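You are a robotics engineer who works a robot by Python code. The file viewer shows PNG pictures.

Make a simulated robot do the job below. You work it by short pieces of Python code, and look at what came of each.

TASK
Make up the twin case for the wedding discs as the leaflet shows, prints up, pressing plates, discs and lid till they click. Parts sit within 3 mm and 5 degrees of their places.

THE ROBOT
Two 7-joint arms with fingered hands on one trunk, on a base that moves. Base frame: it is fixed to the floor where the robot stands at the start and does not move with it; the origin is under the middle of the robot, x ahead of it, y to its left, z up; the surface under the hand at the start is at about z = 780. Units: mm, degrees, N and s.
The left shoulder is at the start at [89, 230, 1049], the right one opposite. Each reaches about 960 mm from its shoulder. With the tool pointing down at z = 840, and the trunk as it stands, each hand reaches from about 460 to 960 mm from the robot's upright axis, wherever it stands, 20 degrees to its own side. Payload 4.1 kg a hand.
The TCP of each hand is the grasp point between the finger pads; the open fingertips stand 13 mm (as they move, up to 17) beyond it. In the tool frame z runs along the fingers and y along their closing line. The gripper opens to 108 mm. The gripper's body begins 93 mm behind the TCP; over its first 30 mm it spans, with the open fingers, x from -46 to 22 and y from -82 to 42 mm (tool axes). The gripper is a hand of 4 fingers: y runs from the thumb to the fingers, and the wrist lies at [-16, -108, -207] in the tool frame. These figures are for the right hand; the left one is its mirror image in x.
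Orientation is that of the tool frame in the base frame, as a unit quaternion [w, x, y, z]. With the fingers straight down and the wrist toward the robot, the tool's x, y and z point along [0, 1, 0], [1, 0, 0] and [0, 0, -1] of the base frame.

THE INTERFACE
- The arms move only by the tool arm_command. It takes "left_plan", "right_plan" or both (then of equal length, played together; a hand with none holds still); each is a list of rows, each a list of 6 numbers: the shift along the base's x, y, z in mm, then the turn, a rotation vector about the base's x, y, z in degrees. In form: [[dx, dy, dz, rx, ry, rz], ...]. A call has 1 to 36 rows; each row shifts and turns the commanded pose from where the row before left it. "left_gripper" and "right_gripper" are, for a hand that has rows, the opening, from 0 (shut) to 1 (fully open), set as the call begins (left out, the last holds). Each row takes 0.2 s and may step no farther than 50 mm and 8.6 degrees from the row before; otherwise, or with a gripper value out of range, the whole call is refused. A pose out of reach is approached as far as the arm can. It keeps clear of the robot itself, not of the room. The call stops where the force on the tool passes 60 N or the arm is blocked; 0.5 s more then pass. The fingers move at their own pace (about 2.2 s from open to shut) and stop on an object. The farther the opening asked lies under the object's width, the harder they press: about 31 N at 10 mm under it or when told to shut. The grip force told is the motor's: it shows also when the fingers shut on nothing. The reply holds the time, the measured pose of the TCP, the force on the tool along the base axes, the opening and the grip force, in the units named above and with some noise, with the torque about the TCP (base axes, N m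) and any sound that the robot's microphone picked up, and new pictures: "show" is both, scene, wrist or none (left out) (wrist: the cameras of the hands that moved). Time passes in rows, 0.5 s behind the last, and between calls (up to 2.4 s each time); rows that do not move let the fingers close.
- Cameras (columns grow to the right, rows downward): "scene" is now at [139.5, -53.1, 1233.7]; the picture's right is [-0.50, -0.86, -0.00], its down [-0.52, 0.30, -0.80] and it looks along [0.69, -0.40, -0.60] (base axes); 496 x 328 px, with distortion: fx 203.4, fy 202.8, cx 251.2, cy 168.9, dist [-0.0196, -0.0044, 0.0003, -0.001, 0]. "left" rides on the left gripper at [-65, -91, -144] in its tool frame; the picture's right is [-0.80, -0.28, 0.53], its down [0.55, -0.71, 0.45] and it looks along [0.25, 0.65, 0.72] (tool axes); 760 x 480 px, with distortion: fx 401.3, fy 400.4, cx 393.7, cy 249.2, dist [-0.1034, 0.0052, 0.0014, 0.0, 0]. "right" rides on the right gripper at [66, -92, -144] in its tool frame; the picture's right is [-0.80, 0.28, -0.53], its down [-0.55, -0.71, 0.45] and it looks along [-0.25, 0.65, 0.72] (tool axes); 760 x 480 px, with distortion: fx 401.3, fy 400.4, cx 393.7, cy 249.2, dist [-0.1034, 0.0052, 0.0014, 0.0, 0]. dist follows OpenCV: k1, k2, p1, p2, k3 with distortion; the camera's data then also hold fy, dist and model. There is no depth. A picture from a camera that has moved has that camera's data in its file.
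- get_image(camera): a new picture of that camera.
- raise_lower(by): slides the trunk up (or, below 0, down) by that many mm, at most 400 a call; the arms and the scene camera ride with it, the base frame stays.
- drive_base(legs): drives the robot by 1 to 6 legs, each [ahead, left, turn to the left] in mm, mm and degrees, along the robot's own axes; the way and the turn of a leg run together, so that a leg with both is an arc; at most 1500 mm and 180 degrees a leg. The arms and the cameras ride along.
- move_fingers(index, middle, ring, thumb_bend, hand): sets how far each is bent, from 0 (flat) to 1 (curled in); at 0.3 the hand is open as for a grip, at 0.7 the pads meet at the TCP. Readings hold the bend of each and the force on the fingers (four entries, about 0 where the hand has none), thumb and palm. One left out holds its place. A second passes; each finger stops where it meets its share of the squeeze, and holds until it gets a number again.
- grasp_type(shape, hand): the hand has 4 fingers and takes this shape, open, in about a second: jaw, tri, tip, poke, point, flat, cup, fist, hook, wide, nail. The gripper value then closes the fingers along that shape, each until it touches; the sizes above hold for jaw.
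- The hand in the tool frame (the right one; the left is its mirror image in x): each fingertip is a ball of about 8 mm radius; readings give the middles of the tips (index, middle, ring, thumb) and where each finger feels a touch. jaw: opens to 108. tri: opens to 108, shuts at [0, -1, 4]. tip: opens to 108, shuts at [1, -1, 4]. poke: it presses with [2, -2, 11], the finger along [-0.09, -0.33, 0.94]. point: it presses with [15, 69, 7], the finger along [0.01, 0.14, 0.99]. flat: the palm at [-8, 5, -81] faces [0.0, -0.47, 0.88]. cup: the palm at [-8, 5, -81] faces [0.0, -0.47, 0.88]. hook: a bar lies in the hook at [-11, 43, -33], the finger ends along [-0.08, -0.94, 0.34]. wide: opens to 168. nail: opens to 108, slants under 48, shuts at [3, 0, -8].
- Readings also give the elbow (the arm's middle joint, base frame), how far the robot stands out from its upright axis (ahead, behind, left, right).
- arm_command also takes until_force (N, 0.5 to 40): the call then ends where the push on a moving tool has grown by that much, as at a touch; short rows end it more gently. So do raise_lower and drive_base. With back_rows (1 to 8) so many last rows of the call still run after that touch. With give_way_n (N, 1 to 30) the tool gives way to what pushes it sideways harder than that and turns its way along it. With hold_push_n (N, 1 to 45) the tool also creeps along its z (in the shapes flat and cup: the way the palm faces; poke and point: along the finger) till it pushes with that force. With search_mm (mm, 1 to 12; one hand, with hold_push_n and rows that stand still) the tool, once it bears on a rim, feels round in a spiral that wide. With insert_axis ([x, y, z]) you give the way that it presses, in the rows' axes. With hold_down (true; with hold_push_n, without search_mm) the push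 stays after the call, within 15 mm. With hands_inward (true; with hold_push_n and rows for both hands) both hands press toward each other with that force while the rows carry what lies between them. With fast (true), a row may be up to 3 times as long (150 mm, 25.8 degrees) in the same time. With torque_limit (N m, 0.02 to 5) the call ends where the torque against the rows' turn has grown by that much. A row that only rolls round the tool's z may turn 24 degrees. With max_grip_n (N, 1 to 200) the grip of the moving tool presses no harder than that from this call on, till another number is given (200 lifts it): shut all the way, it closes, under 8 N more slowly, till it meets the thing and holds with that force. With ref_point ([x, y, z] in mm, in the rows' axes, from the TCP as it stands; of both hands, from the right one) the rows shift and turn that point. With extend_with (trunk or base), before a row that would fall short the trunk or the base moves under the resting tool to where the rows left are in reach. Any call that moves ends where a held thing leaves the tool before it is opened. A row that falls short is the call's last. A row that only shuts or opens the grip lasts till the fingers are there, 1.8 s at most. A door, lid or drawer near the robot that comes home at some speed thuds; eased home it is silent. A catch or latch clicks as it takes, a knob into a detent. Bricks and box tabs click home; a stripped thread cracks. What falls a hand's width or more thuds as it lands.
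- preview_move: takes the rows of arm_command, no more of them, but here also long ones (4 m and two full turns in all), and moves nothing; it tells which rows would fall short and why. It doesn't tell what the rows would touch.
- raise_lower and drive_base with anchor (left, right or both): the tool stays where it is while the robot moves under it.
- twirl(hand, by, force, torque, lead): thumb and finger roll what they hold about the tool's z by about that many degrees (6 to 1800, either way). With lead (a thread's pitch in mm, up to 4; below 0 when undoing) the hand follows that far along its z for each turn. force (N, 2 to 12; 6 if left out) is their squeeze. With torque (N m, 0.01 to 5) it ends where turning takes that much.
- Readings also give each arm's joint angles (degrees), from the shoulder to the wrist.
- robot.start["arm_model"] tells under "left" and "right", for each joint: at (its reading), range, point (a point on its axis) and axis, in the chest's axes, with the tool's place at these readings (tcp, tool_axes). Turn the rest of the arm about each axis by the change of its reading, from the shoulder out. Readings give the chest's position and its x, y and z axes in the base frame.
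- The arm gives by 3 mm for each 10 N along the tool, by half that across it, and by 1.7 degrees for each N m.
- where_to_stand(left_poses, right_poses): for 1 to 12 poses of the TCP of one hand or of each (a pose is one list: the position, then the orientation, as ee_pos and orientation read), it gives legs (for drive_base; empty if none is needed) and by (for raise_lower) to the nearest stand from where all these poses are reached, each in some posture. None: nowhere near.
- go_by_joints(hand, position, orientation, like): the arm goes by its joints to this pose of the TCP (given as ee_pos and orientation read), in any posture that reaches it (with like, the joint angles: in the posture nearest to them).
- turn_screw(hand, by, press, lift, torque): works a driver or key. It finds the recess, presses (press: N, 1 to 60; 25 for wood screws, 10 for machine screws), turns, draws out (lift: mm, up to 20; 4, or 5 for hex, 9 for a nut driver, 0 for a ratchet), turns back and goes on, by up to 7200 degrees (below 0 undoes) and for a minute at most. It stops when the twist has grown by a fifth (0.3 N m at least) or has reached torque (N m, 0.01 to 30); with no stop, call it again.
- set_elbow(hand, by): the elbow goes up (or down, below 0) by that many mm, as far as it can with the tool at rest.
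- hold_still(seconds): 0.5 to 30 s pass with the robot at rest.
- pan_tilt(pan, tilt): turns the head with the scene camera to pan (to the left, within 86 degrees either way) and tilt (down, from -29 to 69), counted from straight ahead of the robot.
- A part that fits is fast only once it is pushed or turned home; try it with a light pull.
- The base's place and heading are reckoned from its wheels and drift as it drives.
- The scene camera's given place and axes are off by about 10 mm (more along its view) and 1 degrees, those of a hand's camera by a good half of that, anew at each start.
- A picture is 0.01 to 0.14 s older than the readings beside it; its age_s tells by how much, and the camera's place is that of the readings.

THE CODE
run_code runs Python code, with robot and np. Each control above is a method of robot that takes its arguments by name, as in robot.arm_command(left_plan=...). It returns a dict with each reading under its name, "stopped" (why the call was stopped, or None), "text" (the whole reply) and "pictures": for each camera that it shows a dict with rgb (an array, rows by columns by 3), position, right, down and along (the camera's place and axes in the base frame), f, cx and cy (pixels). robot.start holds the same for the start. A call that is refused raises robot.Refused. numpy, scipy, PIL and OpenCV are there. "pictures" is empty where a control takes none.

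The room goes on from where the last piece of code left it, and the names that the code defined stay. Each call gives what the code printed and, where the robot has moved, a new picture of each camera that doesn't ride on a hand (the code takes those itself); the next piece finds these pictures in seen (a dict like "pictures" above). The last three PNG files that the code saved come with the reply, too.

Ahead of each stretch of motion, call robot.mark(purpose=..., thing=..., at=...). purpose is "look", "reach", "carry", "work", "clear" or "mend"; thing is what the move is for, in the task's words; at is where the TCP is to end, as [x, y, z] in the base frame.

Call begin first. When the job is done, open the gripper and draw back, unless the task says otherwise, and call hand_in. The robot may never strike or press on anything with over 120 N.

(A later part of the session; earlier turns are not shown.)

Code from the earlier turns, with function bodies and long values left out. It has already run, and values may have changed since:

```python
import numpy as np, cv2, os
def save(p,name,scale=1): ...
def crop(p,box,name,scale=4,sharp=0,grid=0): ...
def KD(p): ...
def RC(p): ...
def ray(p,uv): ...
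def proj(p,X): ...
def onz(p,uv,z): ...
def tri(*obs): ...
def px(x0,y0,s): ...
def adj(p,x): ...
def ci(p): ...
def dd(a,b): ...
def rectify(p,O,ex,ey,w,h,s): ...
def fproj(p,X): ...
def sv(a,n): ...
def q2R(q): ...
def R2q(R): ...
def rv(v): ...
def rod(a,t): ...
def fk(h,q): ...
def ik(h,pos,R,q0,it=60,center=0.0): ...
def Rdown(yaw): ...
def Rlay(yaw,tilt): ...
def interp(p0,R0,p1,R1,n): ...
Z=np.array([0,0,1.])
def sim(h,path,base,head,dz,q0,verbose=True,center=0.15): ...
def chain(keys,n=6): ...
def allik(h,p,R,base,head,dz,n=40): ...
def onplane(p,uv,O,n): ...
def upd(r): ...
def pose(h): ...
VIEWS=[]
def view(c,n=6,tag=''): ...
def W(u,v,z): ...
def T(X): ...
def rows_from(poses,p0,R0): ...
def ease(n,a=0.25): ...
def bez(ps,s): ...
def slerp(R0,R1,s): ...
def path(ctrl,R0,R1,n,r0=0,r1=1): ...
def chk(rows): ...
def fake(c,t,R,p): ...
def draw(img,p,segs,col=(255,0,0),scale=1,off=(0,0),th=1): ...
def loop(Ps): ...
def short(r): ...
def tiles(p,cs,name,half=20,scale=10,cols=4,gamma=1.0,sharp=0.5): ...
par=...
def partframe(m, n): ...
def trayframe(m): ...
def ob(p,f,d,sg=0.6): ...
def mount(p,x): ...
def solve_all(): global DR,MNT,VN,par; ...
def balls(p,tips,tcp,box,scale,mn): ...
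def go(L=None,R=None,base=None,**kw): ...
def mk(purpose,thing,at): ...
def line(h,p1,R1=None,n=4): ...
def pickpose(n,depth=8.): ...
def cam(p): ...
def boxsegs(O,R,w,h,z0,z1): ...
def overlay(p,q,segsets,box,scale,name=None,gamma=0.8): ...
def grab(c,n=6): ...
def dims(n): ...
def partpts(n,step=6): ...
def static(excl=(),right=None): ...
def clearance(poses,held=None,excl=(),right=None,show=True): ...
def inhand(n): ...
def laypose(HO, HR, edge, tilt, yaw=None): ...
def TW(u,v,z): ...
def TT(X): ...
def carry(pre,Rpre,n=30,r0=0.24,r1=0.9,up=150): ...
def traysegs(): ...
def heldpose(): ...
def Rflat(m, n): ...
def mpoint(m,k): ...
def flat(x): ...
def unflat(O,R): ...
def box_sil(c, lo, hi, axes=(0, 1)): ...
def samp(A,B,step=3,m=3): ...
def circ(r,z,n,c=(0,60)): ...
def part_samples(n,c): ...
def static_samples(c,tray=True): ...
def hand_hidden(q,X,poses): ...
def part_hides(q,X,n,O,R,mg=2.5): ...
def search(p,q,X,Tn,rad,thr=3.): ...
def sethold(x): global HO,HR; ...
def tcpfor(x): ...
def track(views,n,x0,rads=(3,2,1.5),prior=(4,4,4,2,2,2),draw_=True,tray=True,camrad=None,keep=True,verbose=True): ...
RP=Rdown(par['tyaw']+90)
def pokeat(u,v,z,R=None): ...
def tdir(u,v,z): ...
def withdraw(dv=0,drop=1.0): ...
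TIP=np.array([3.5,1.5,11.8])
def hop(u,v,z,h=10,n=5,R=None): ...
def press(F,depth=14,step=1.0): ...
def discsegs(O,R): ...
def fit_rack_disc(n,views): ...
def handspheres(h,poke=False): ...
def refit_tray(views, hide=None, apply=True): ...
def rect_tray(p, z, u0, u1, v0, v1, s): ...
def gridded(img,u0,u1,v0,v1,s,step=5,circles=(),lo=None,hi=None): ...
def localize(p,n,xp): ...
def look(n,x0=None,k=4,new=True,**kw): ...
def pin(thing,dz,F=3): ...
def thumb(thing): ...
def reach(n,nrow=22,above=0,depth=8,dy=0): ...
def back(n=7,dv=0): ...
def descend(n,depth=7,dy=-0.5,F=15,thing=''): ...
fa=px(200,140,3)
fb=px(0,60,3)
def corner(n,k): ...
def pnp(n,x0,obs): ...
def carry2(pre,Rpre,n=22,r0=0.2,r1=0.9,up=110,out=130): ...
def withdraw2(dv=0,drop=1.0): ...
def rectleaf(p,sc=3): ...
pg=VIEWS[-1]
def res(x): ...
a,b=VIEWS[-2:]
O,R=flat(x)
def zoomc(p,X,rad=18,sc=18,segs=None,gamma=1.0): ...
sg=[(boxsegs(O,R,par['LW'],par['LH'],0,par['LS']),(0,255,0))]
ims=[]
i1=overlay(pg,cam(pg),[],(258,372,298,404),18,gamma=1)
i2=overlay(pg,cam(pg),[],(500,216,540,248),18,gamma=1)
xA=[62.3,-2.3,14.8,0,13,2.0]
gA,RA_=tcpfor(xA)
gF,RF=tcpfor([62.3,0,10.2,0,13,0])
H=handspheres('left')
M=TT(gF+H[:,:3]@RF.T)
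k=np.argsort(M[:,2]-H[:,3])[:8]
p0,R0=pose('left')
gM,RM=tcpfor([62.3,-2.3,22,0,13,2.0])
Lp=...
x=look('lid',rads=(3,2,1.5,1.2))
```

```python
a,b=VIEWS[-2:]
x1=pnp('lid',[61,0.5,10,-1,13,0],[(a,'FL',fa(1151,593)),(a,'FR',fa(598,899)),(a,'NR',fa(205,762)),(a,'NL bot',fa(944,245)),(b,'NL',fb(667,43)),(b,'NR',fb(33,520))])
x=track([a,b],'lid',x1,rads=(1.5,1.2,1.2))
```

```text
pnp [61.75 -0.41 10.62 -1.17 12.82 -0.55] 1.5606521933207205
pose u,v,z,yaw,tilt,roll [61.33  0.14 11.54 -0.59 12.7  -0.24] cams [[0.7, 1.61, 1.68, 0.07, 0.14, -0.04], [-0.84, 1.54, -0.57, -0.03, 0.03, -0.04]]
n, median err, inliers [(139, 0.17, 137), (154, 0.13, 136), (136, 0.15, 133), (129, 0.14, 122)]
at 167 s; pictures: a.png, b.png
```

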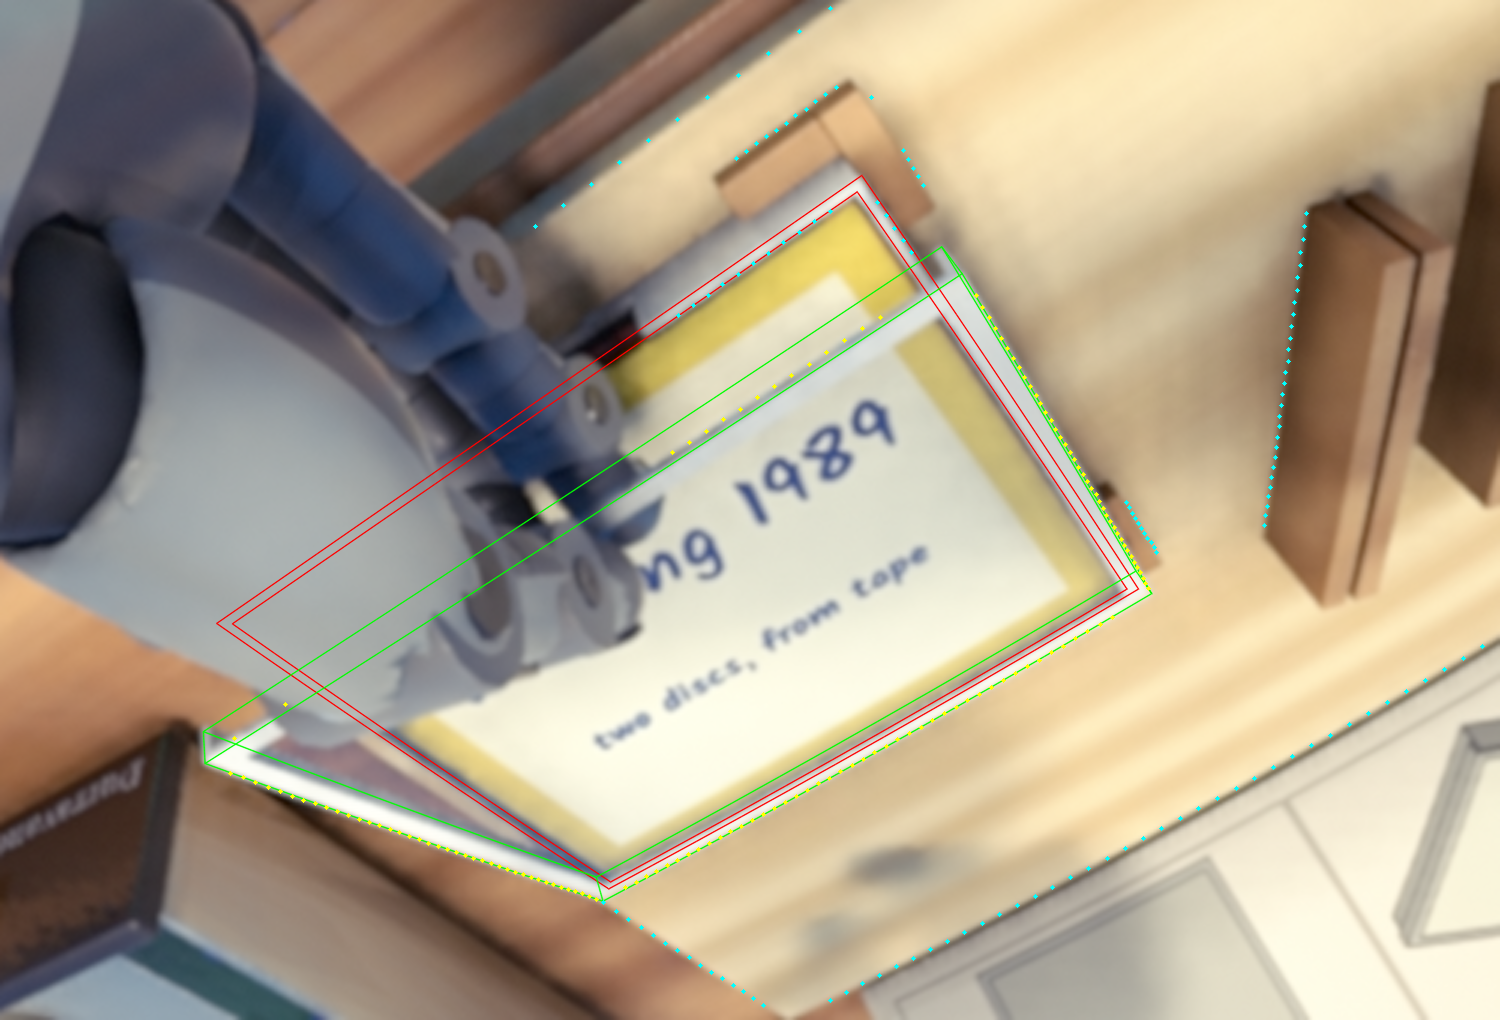

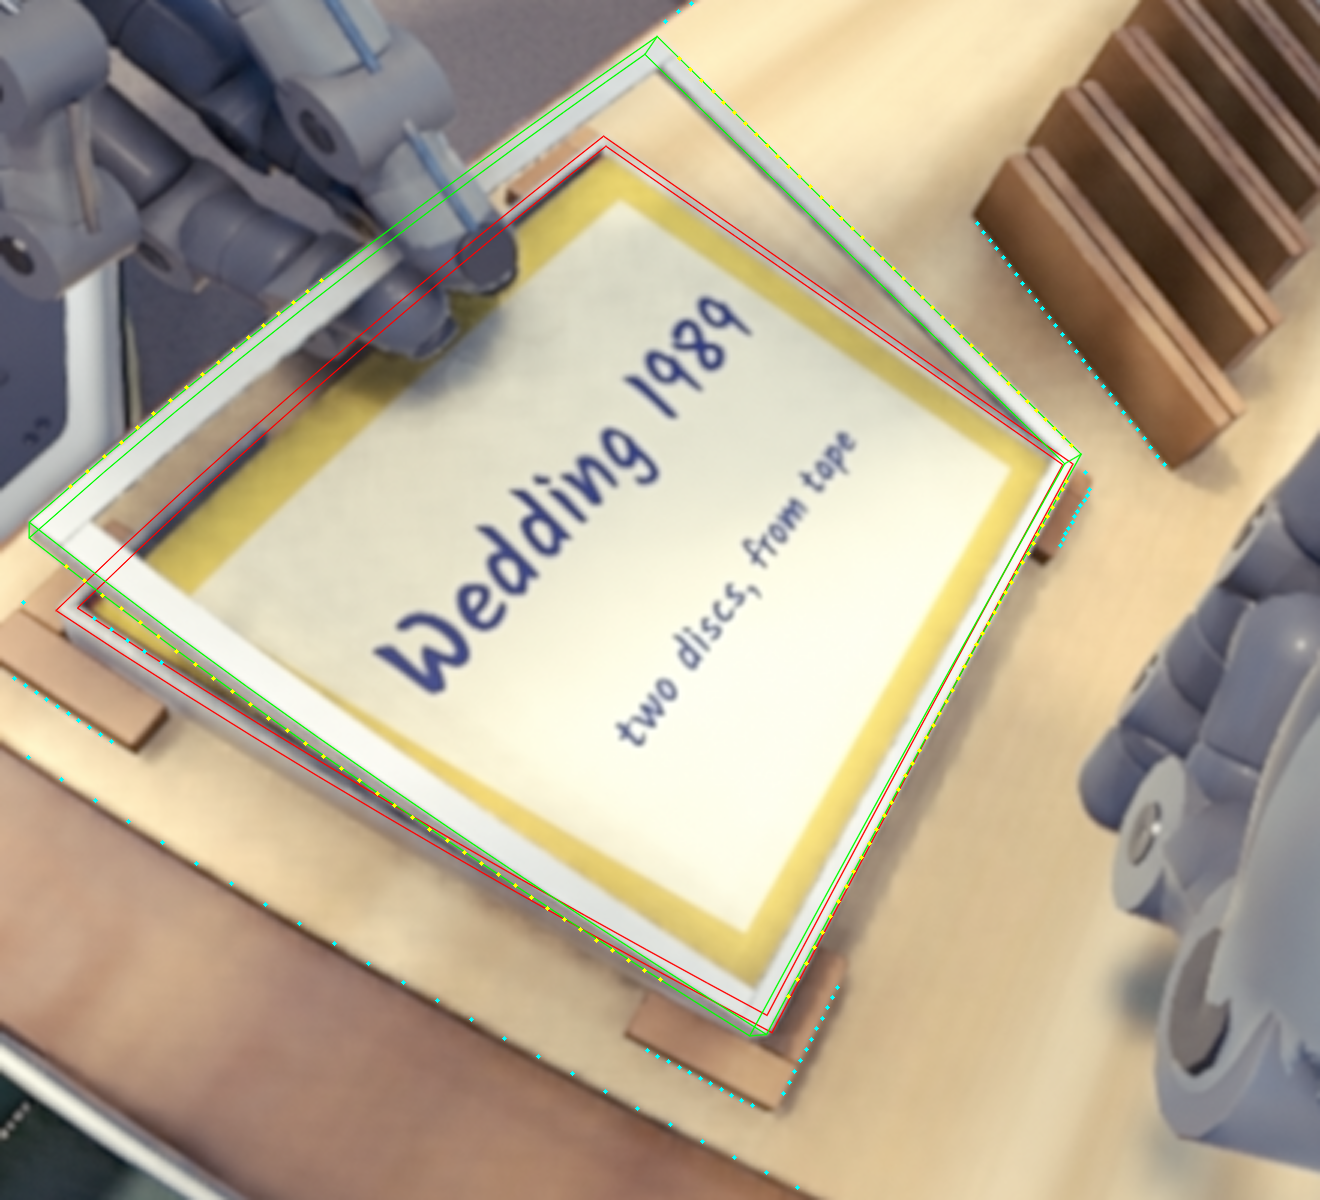

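```python
sethold(x)
pr,Rr=pose('right'); g,_=pokeat(47,0,21.3+5)
Rp_=path([pr,g+Z*30,g],Rr,RP,6)
t,R=pose('left'); Lp=[(t+tdir(1.2,-1.0,-0.3)*k/6,R) for k in range(1,7)]
mk('reach','lid',g)
r=go(Lp,Rp_)
print('tip',TT(pose('right')[0]+pose('right')[1]@TIP)); print(unflat(*heldpose()))
x=look('lid',x0=[62,0,11.5,-0.3,12.7,-0.2],rads=(2,1.5,1.2),prior=(2,1,1,1,1,1))
```

```text
t 169.7 stopped: None
left uvz [ 557.31 -349.36  831.9 ] F [0.5, 0.6, -0.9] M [-0.05, 0.02, 0.02] gap 0.0 15.3 [6.4, 7.0, 0.0, 0.0, 13.2, 0.0] q [96.7, 19.2, -97.7, 103.3, -124.8, 76.0, 113.0]
right uvz [ 657.99 -347.23  830.7 ] F [0.4, -1.2, 0.4] M [0.03, 0.0, -0.03] gap 0.2 0.1 [0.1, 0.0, 0.0, 0.0, 0.0, 0.0] q [56.3, 32.2, -41.0, 89.4, 83.8, -78.1, -35.0]
>> left joints allow a turn about the tool's z of: [90.0, -60.0]
>> right joints allow a turn about the tool's z of: [50.0, -140.0]
left_touch [[-9.9, -0.9, 3.6], [8.2, -0.4, 4.2], None, [-0.7, -3.4, 2.7]]
tip [44.12  2.31 26.66]
[63.82 -2.62 10.64 -0.59 12.7  -0.24]
left loc scores [109, 109, 108, 108, 97, 66, 63, 61, 52] [ 0.22  1.84  1.74  0.03  0.05 -0.02]
right loc scores [69, 69, 68, 68, 67, 67, 53, 53, 53] [-0.63 -0.04  0.06 -0.03  0.03 -0.07]
pose u,v,z,yaw,tilt,roll [63.52  0.68 11.77 -0.04 12.27 -0.8 ] cams [[0.25, 1.92, 1.93, 0.01, 0.09, -0.03], [-0.62, 0.23, -0.12, -0.0, 0.03, -0.09]]
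n, median err, inliers [(131, 0.09, 131), (132, 0.13, 118), (108, 0.14, 106), (72, 0.08, 72)]
at 170 s; pictures: scene, a.png, b.png
```

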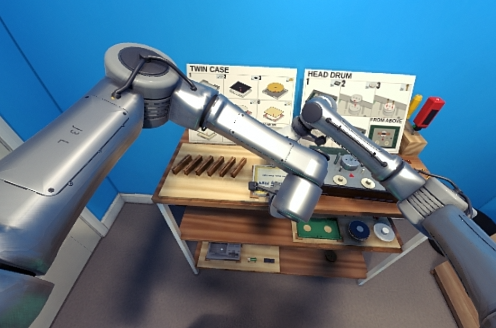

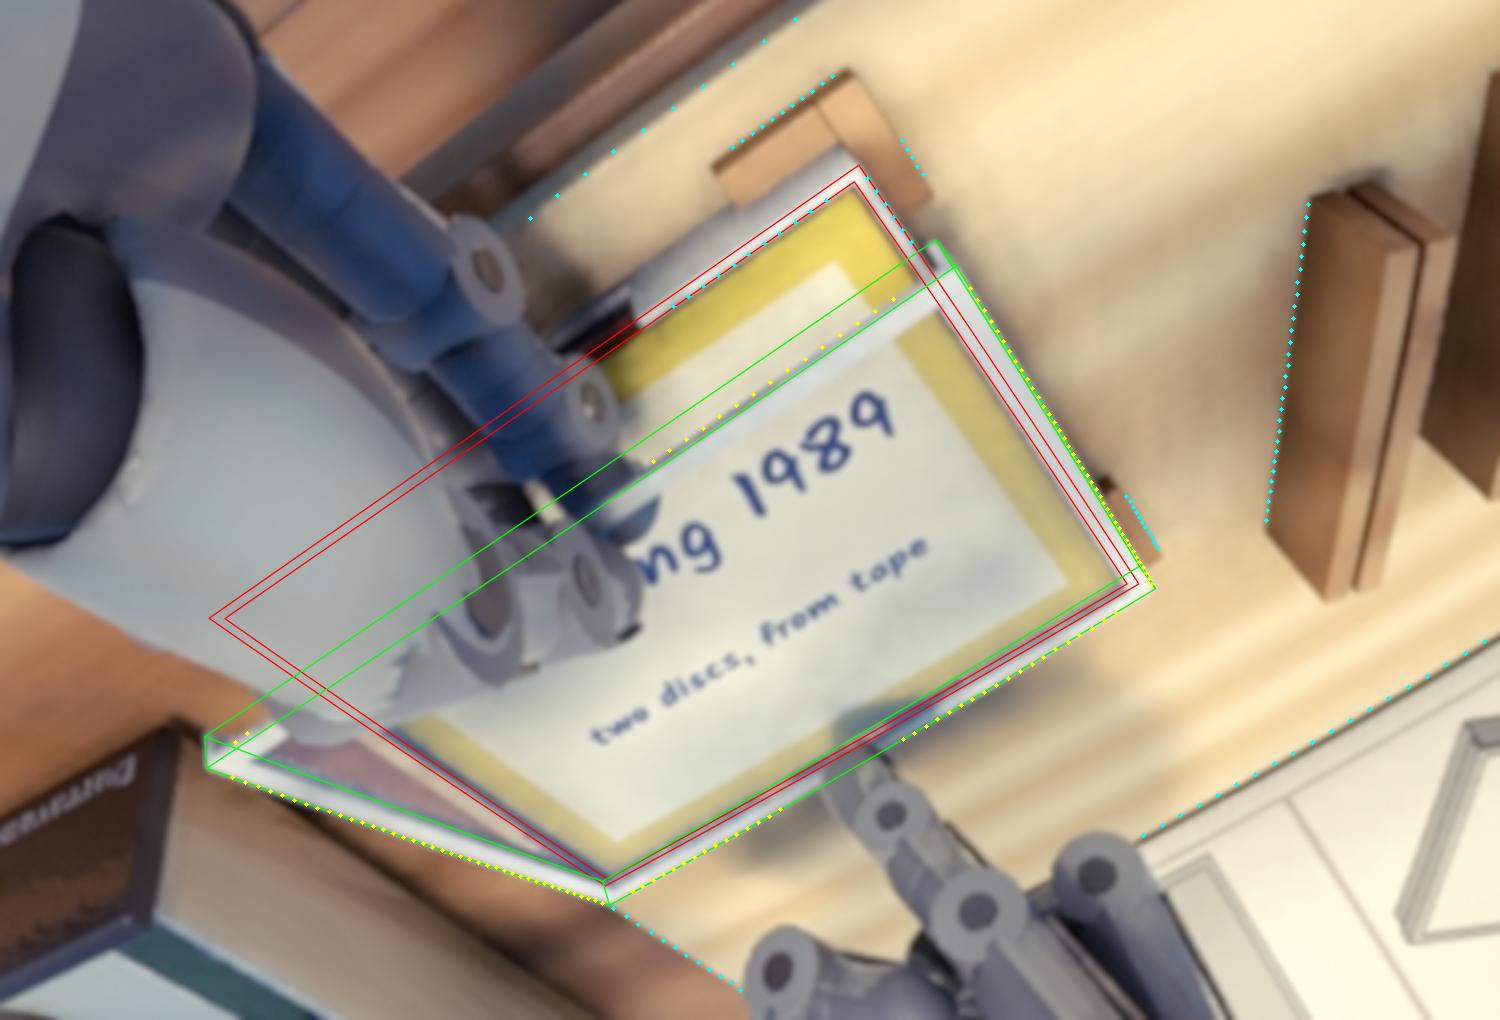

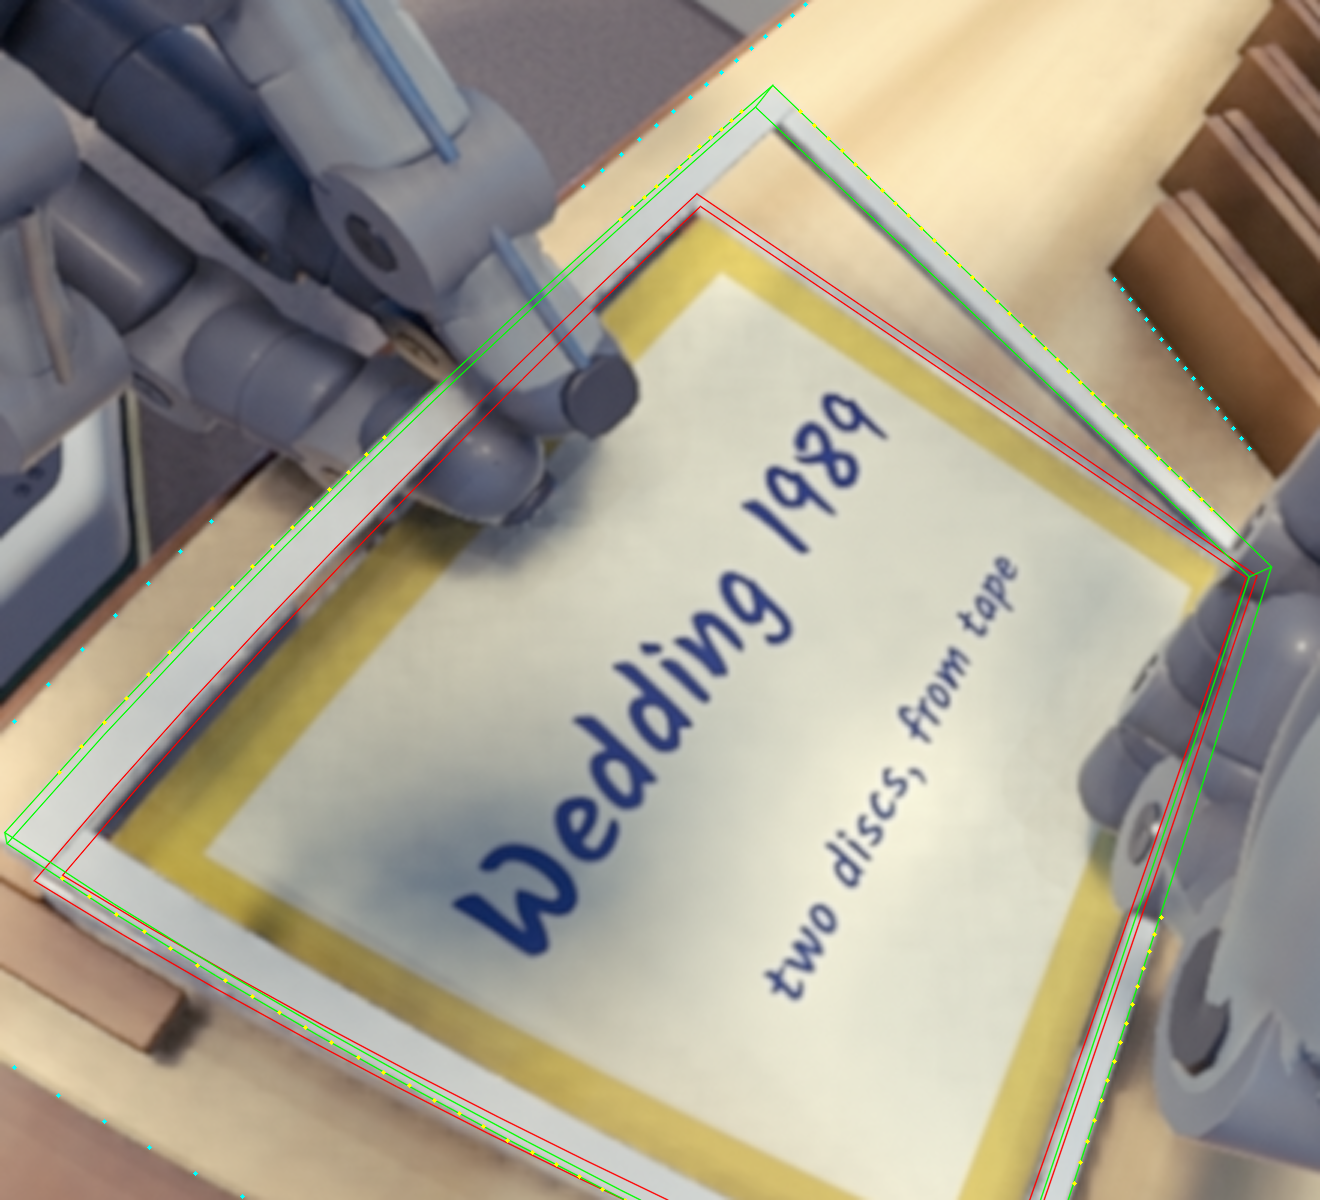

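```python
r=pin('lid',4.4,F=3)
r=thumb('lid')
x=look('lid',x0=x,rads=(2,1.5,1.2),prior=(2,1,1,1,1,1))
```

```text
t 171.2 stopped: None
left uvz [ 557.43 -349.43  831.7 ] F [0.7, -0.9, -1.4] M [0.03, -0.03, 0.02] gap 0.0 15.3 [6.5, 6.7, 0.1, 0.1, 12.5, 0.0] q [96.7, 19.2, -97.7, 103.2, -124.8, 76.0, 112.9]
right uvz [ 658.6  -347.58  826.5 ] F [0.5, 0.3, 2.2] M [0.04, 0.03, -0.01] gap 0.2 0.1 [2.6, 0.1, 0.0, 0.0, 0.0, 0.0] q [55.9, 32.1, -41.2, 89.0, 83.6, -77.7, -35.5]
>> right joints allow a turn about the tool's z of: [60.0, -90.0]
left_touch [[-9.6, -1.2, 3.1], [8.2, -1.1, 4.3], None, [-1.1, -1.7, 2.5]]
right_touch [[4.5, 4.1, 11.9], None, None, None]
tip [44.73  1.95 22.46]
t 172.2 stopped: None
left uvz [ 557.02 -349.44  831.9 ] F [0.0, -0.1, -0.4] M [0.02, -0.01, 0.02] gap 8.0 0.2 [0.6, 0.4, 0.0, 0.0, 0.0, 0.0] q [96.7, 19.2, -97.7, 103.3, -124.8, 76.0, 113.0]
right uvz [ 658.65 -347.78  826.9 ] F [0.3, -0.5, 5.0] M [0.01, 0.01, -0.03] gap 0.2 0.1 [3.7, 0.1, 0.0, 0.1, 0.0, 0.0] q [55.9, 32.1, -41.2, 89.0, 83.6, -77.7, -35.6]
left_touch [[-10.1, -3.1, 5.4], None, None, None]
right_touch [[4.5, 3.8, 11.7], None, None, None]
left loc scores [107, 107, 106, 106, 66, 64, 62, 60, 49] [ 0.32  1.94  1.7   0.03  0.06 -0.04]
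right loc scores [66, 66, 66, 66, 63, 60, 51, 50, 33] [-0.44  0.66  0.44 -0.05 -0.02 -0.08]
pose u,v,z,yaw,tilt,roll [63.66  0.5  10.81 -0.26 13.53 -0.22] cams [[0.34, 2.08, 1.87, 0.0, 0.09, -0.05], [-0.38, 0.58, 0.5, -0.03, 0.0, -0.1]]
n, median err, inliers [(128, 0.11, 125), (136, 0.16, 120), (109, 0.13, 108), (71, 0.09, 70)]
at 172 s; pictures: scene, a.png, b.png
```

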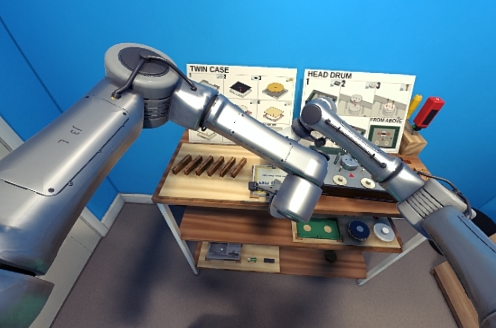

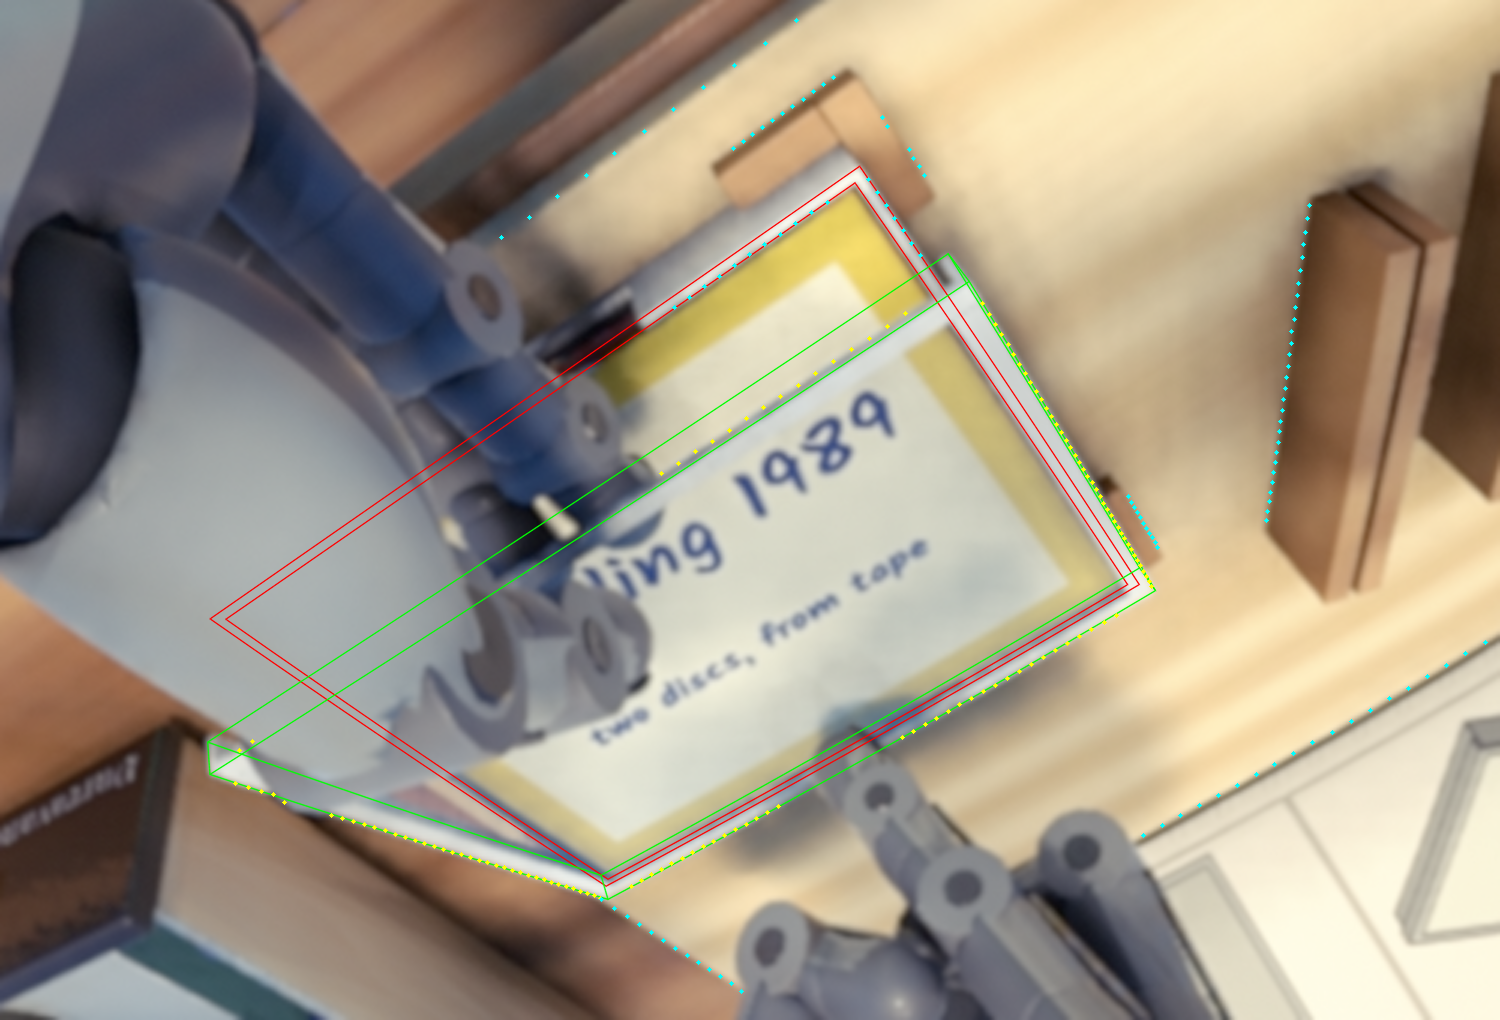

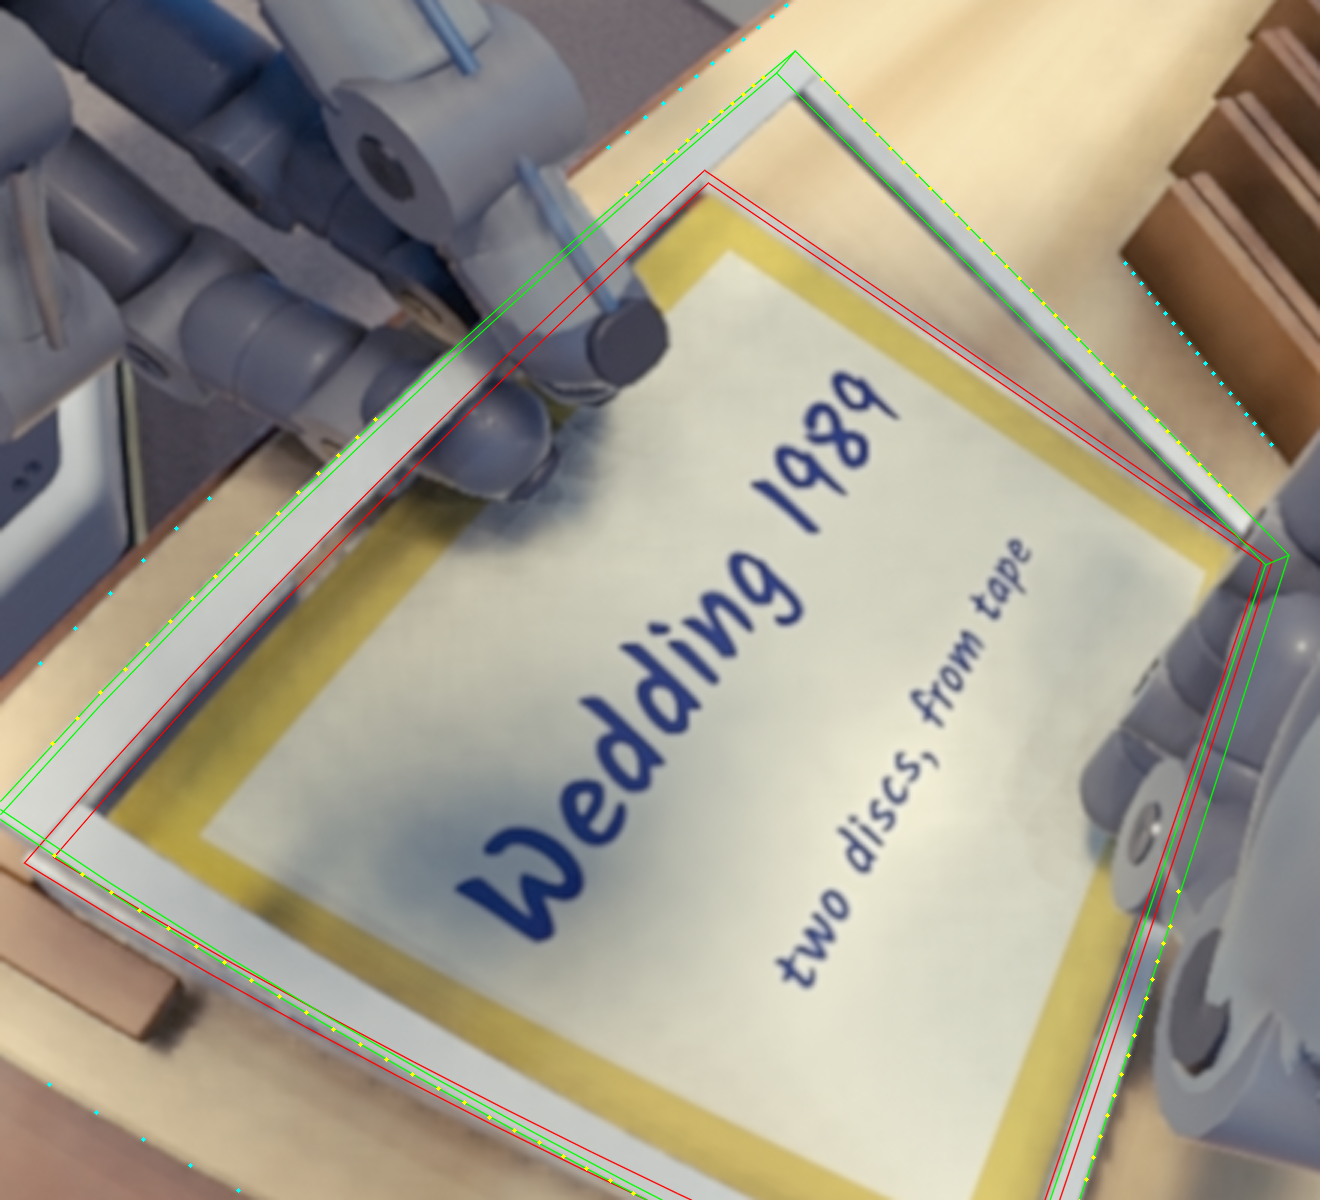

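```python
Lp=withdraw2(-0.4,0.9)
mk('clear','lid',Lp[-1][0])
r=go(Lp)
x=look('lid',x0=[64.2,0.3,11,0,0.5,0],rads=(2.5,1.5,1.2),prior=(2,1,2,1,1,1))
```

```text
t 175.0 stopped: None
left uvz [ 512.34 -349.2   830.8 ] F [1.0, -0.8, 0.2] M [0.0, 0.0, 0.01] gap 8.5 0.1 [0.0, 0.0, 0.0, 0.0, 0.1, 0.0] q [97.6, 16.9, -97.4, 109.5, -125.0, 80.7, 120.0]
right uvz [ 659.85 -347.98  822.  ] F [0.2, 1.2, 2.1] M [0.03, -0.01, -0.02] gap 0.2 0.1 [2.3, 0.1, 0.0, 0.0, 0.0, 0.0] q [56.0, 32.2, -41.1, 89.1, 83.7, -77.8, -35.6]
>> left joints allow a turn about the tool's z of: [80.0, -50.0]
right_touch [[5.1, 5.2, 12.5], None, None, None]
left loc scores [96, 96, 96, 96, 96, 89, 88, 61, 58] [ 0.64  1.07  0.97 -0.02  0.04  0.  ]
right loc scores [83, 81, 78, 78, 71, 71, 54, 45, 28] [-0.72  1.15  0.   -0.01  0.07 -0.11]
pose u,v,z,yaw,tilt,roll [64.77 -0.48 12.24 -0.18 -0.04  0.03] cams [[0.58, 1.34, 1.37, -0.06, 0.09, -0.03], [-0.7, 1.38, -0.09, 0.01, 0.07, -0.12]]
n, median err, inliers [(119, 0.16, 112), (122, 0.14, 118), (112, 0.17, 99), (87, 0.1, 83)]
at 175 s; pictures: scene, a.png, b.png
```

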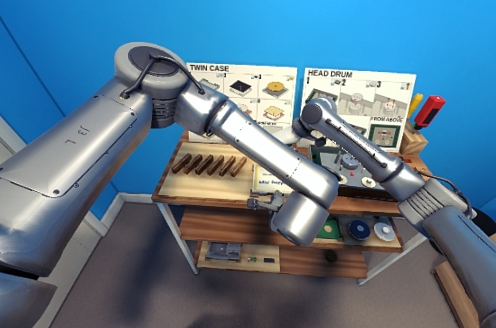

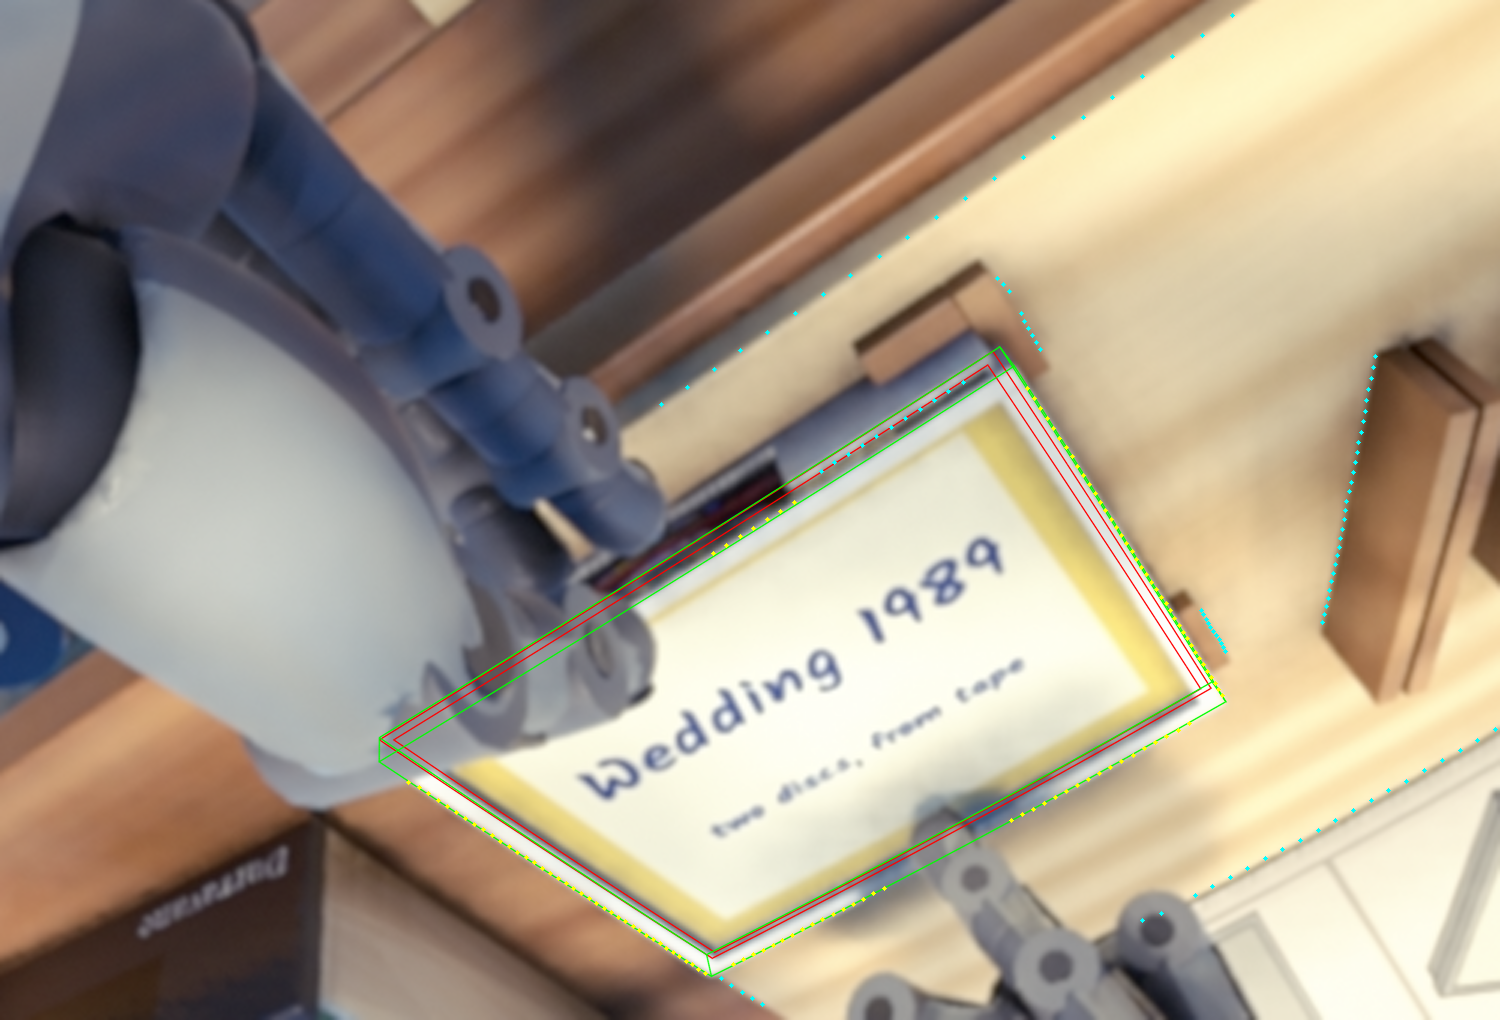

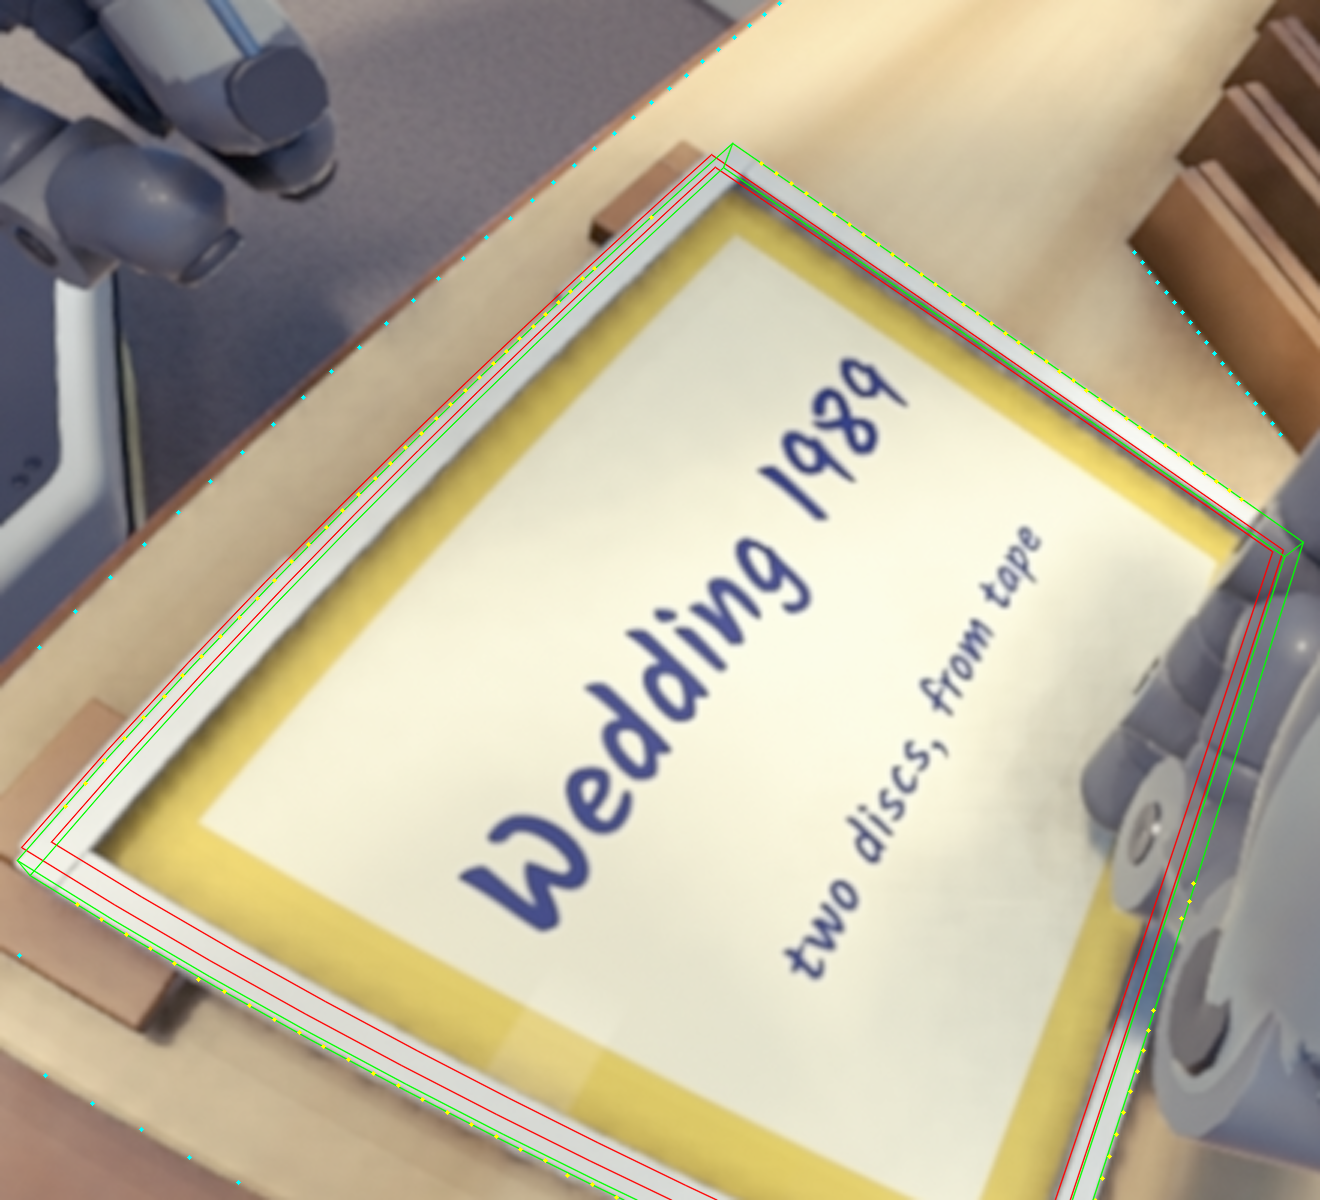

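```python
t,R=pose('right'); d=tdir(-1.6,0,0)
mk('work','lid',t+d)
r=upd(robot.arm_command(right_plan=[list(d/2)+[0,0,0]]*2+[[0]*6],hold_push_n=3,hold_down=True)); short(r)
print('tip',TT(pose('right')[0]+pose('right')[1]@TIP))
x=look('lid',x0=[63.7,-0.2,12.2,0,0,0],rads=(2.5,1.5,1.2),prior=(2,1,2,1,1,1))
```

```text
t 176.1 stopped: None
left uvz [ 512.14 -349.25  830.3 ] F [0.3, -1.3, -0.2] M [-0.01, 0.0, -0.01] gap 8.5 0.1 [0.0, 0.0, 0.0, 0.0, 0.1, 0.0] q [97.6, 16.8, -97.4, 109.5, -125.1, 80.8, 120.0]
right uvz [ 658.24 -349.34  820.4 ] F [0.8, -0.2, 1.0] M [0.04, 0.01, 0.01] gap 0.2 0.2 [1.1, 0.0, 0.0, 0.0, 0.0, 0.1] q [55.8, 32.3, -41.1, 89.4, 83.6, -77.8, -35.4]
>> right joints allow a turn about the tool's z of: [120.0, -140.0]
right_touch [[6.5, 1.4, 10.8], None, None, None]
tip [44.37  0.2  16.36]
left loc scores [97, 97, 97, 96, 96, 93, 93, 59, 57] [0.36 1.27 0.65 0.   0.04 0.04]
right loc scores [84, 80, 63, 63, 60, 59, 51, 47, 47] [-1.19  1.62  0.85  0.07  0.09 -0.11]
pose u,v,z,yaw,tilt,roll [64.43 -0.8  12.08 -0.25  0.19  0.14] cams [[0.25, 1.54, 1.05, -0.02, 0.08, -0.0], [-0.92, 1.81, 0.94, 0.11, 0.15, -0.13]]
n, median err, inliers [(131, 0.13, 122), (123, 0.15, 113), (91, 0.17, 87), (86, 0.13, 81)]
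at 176 s; pictures: scene, a.png, b.png
```

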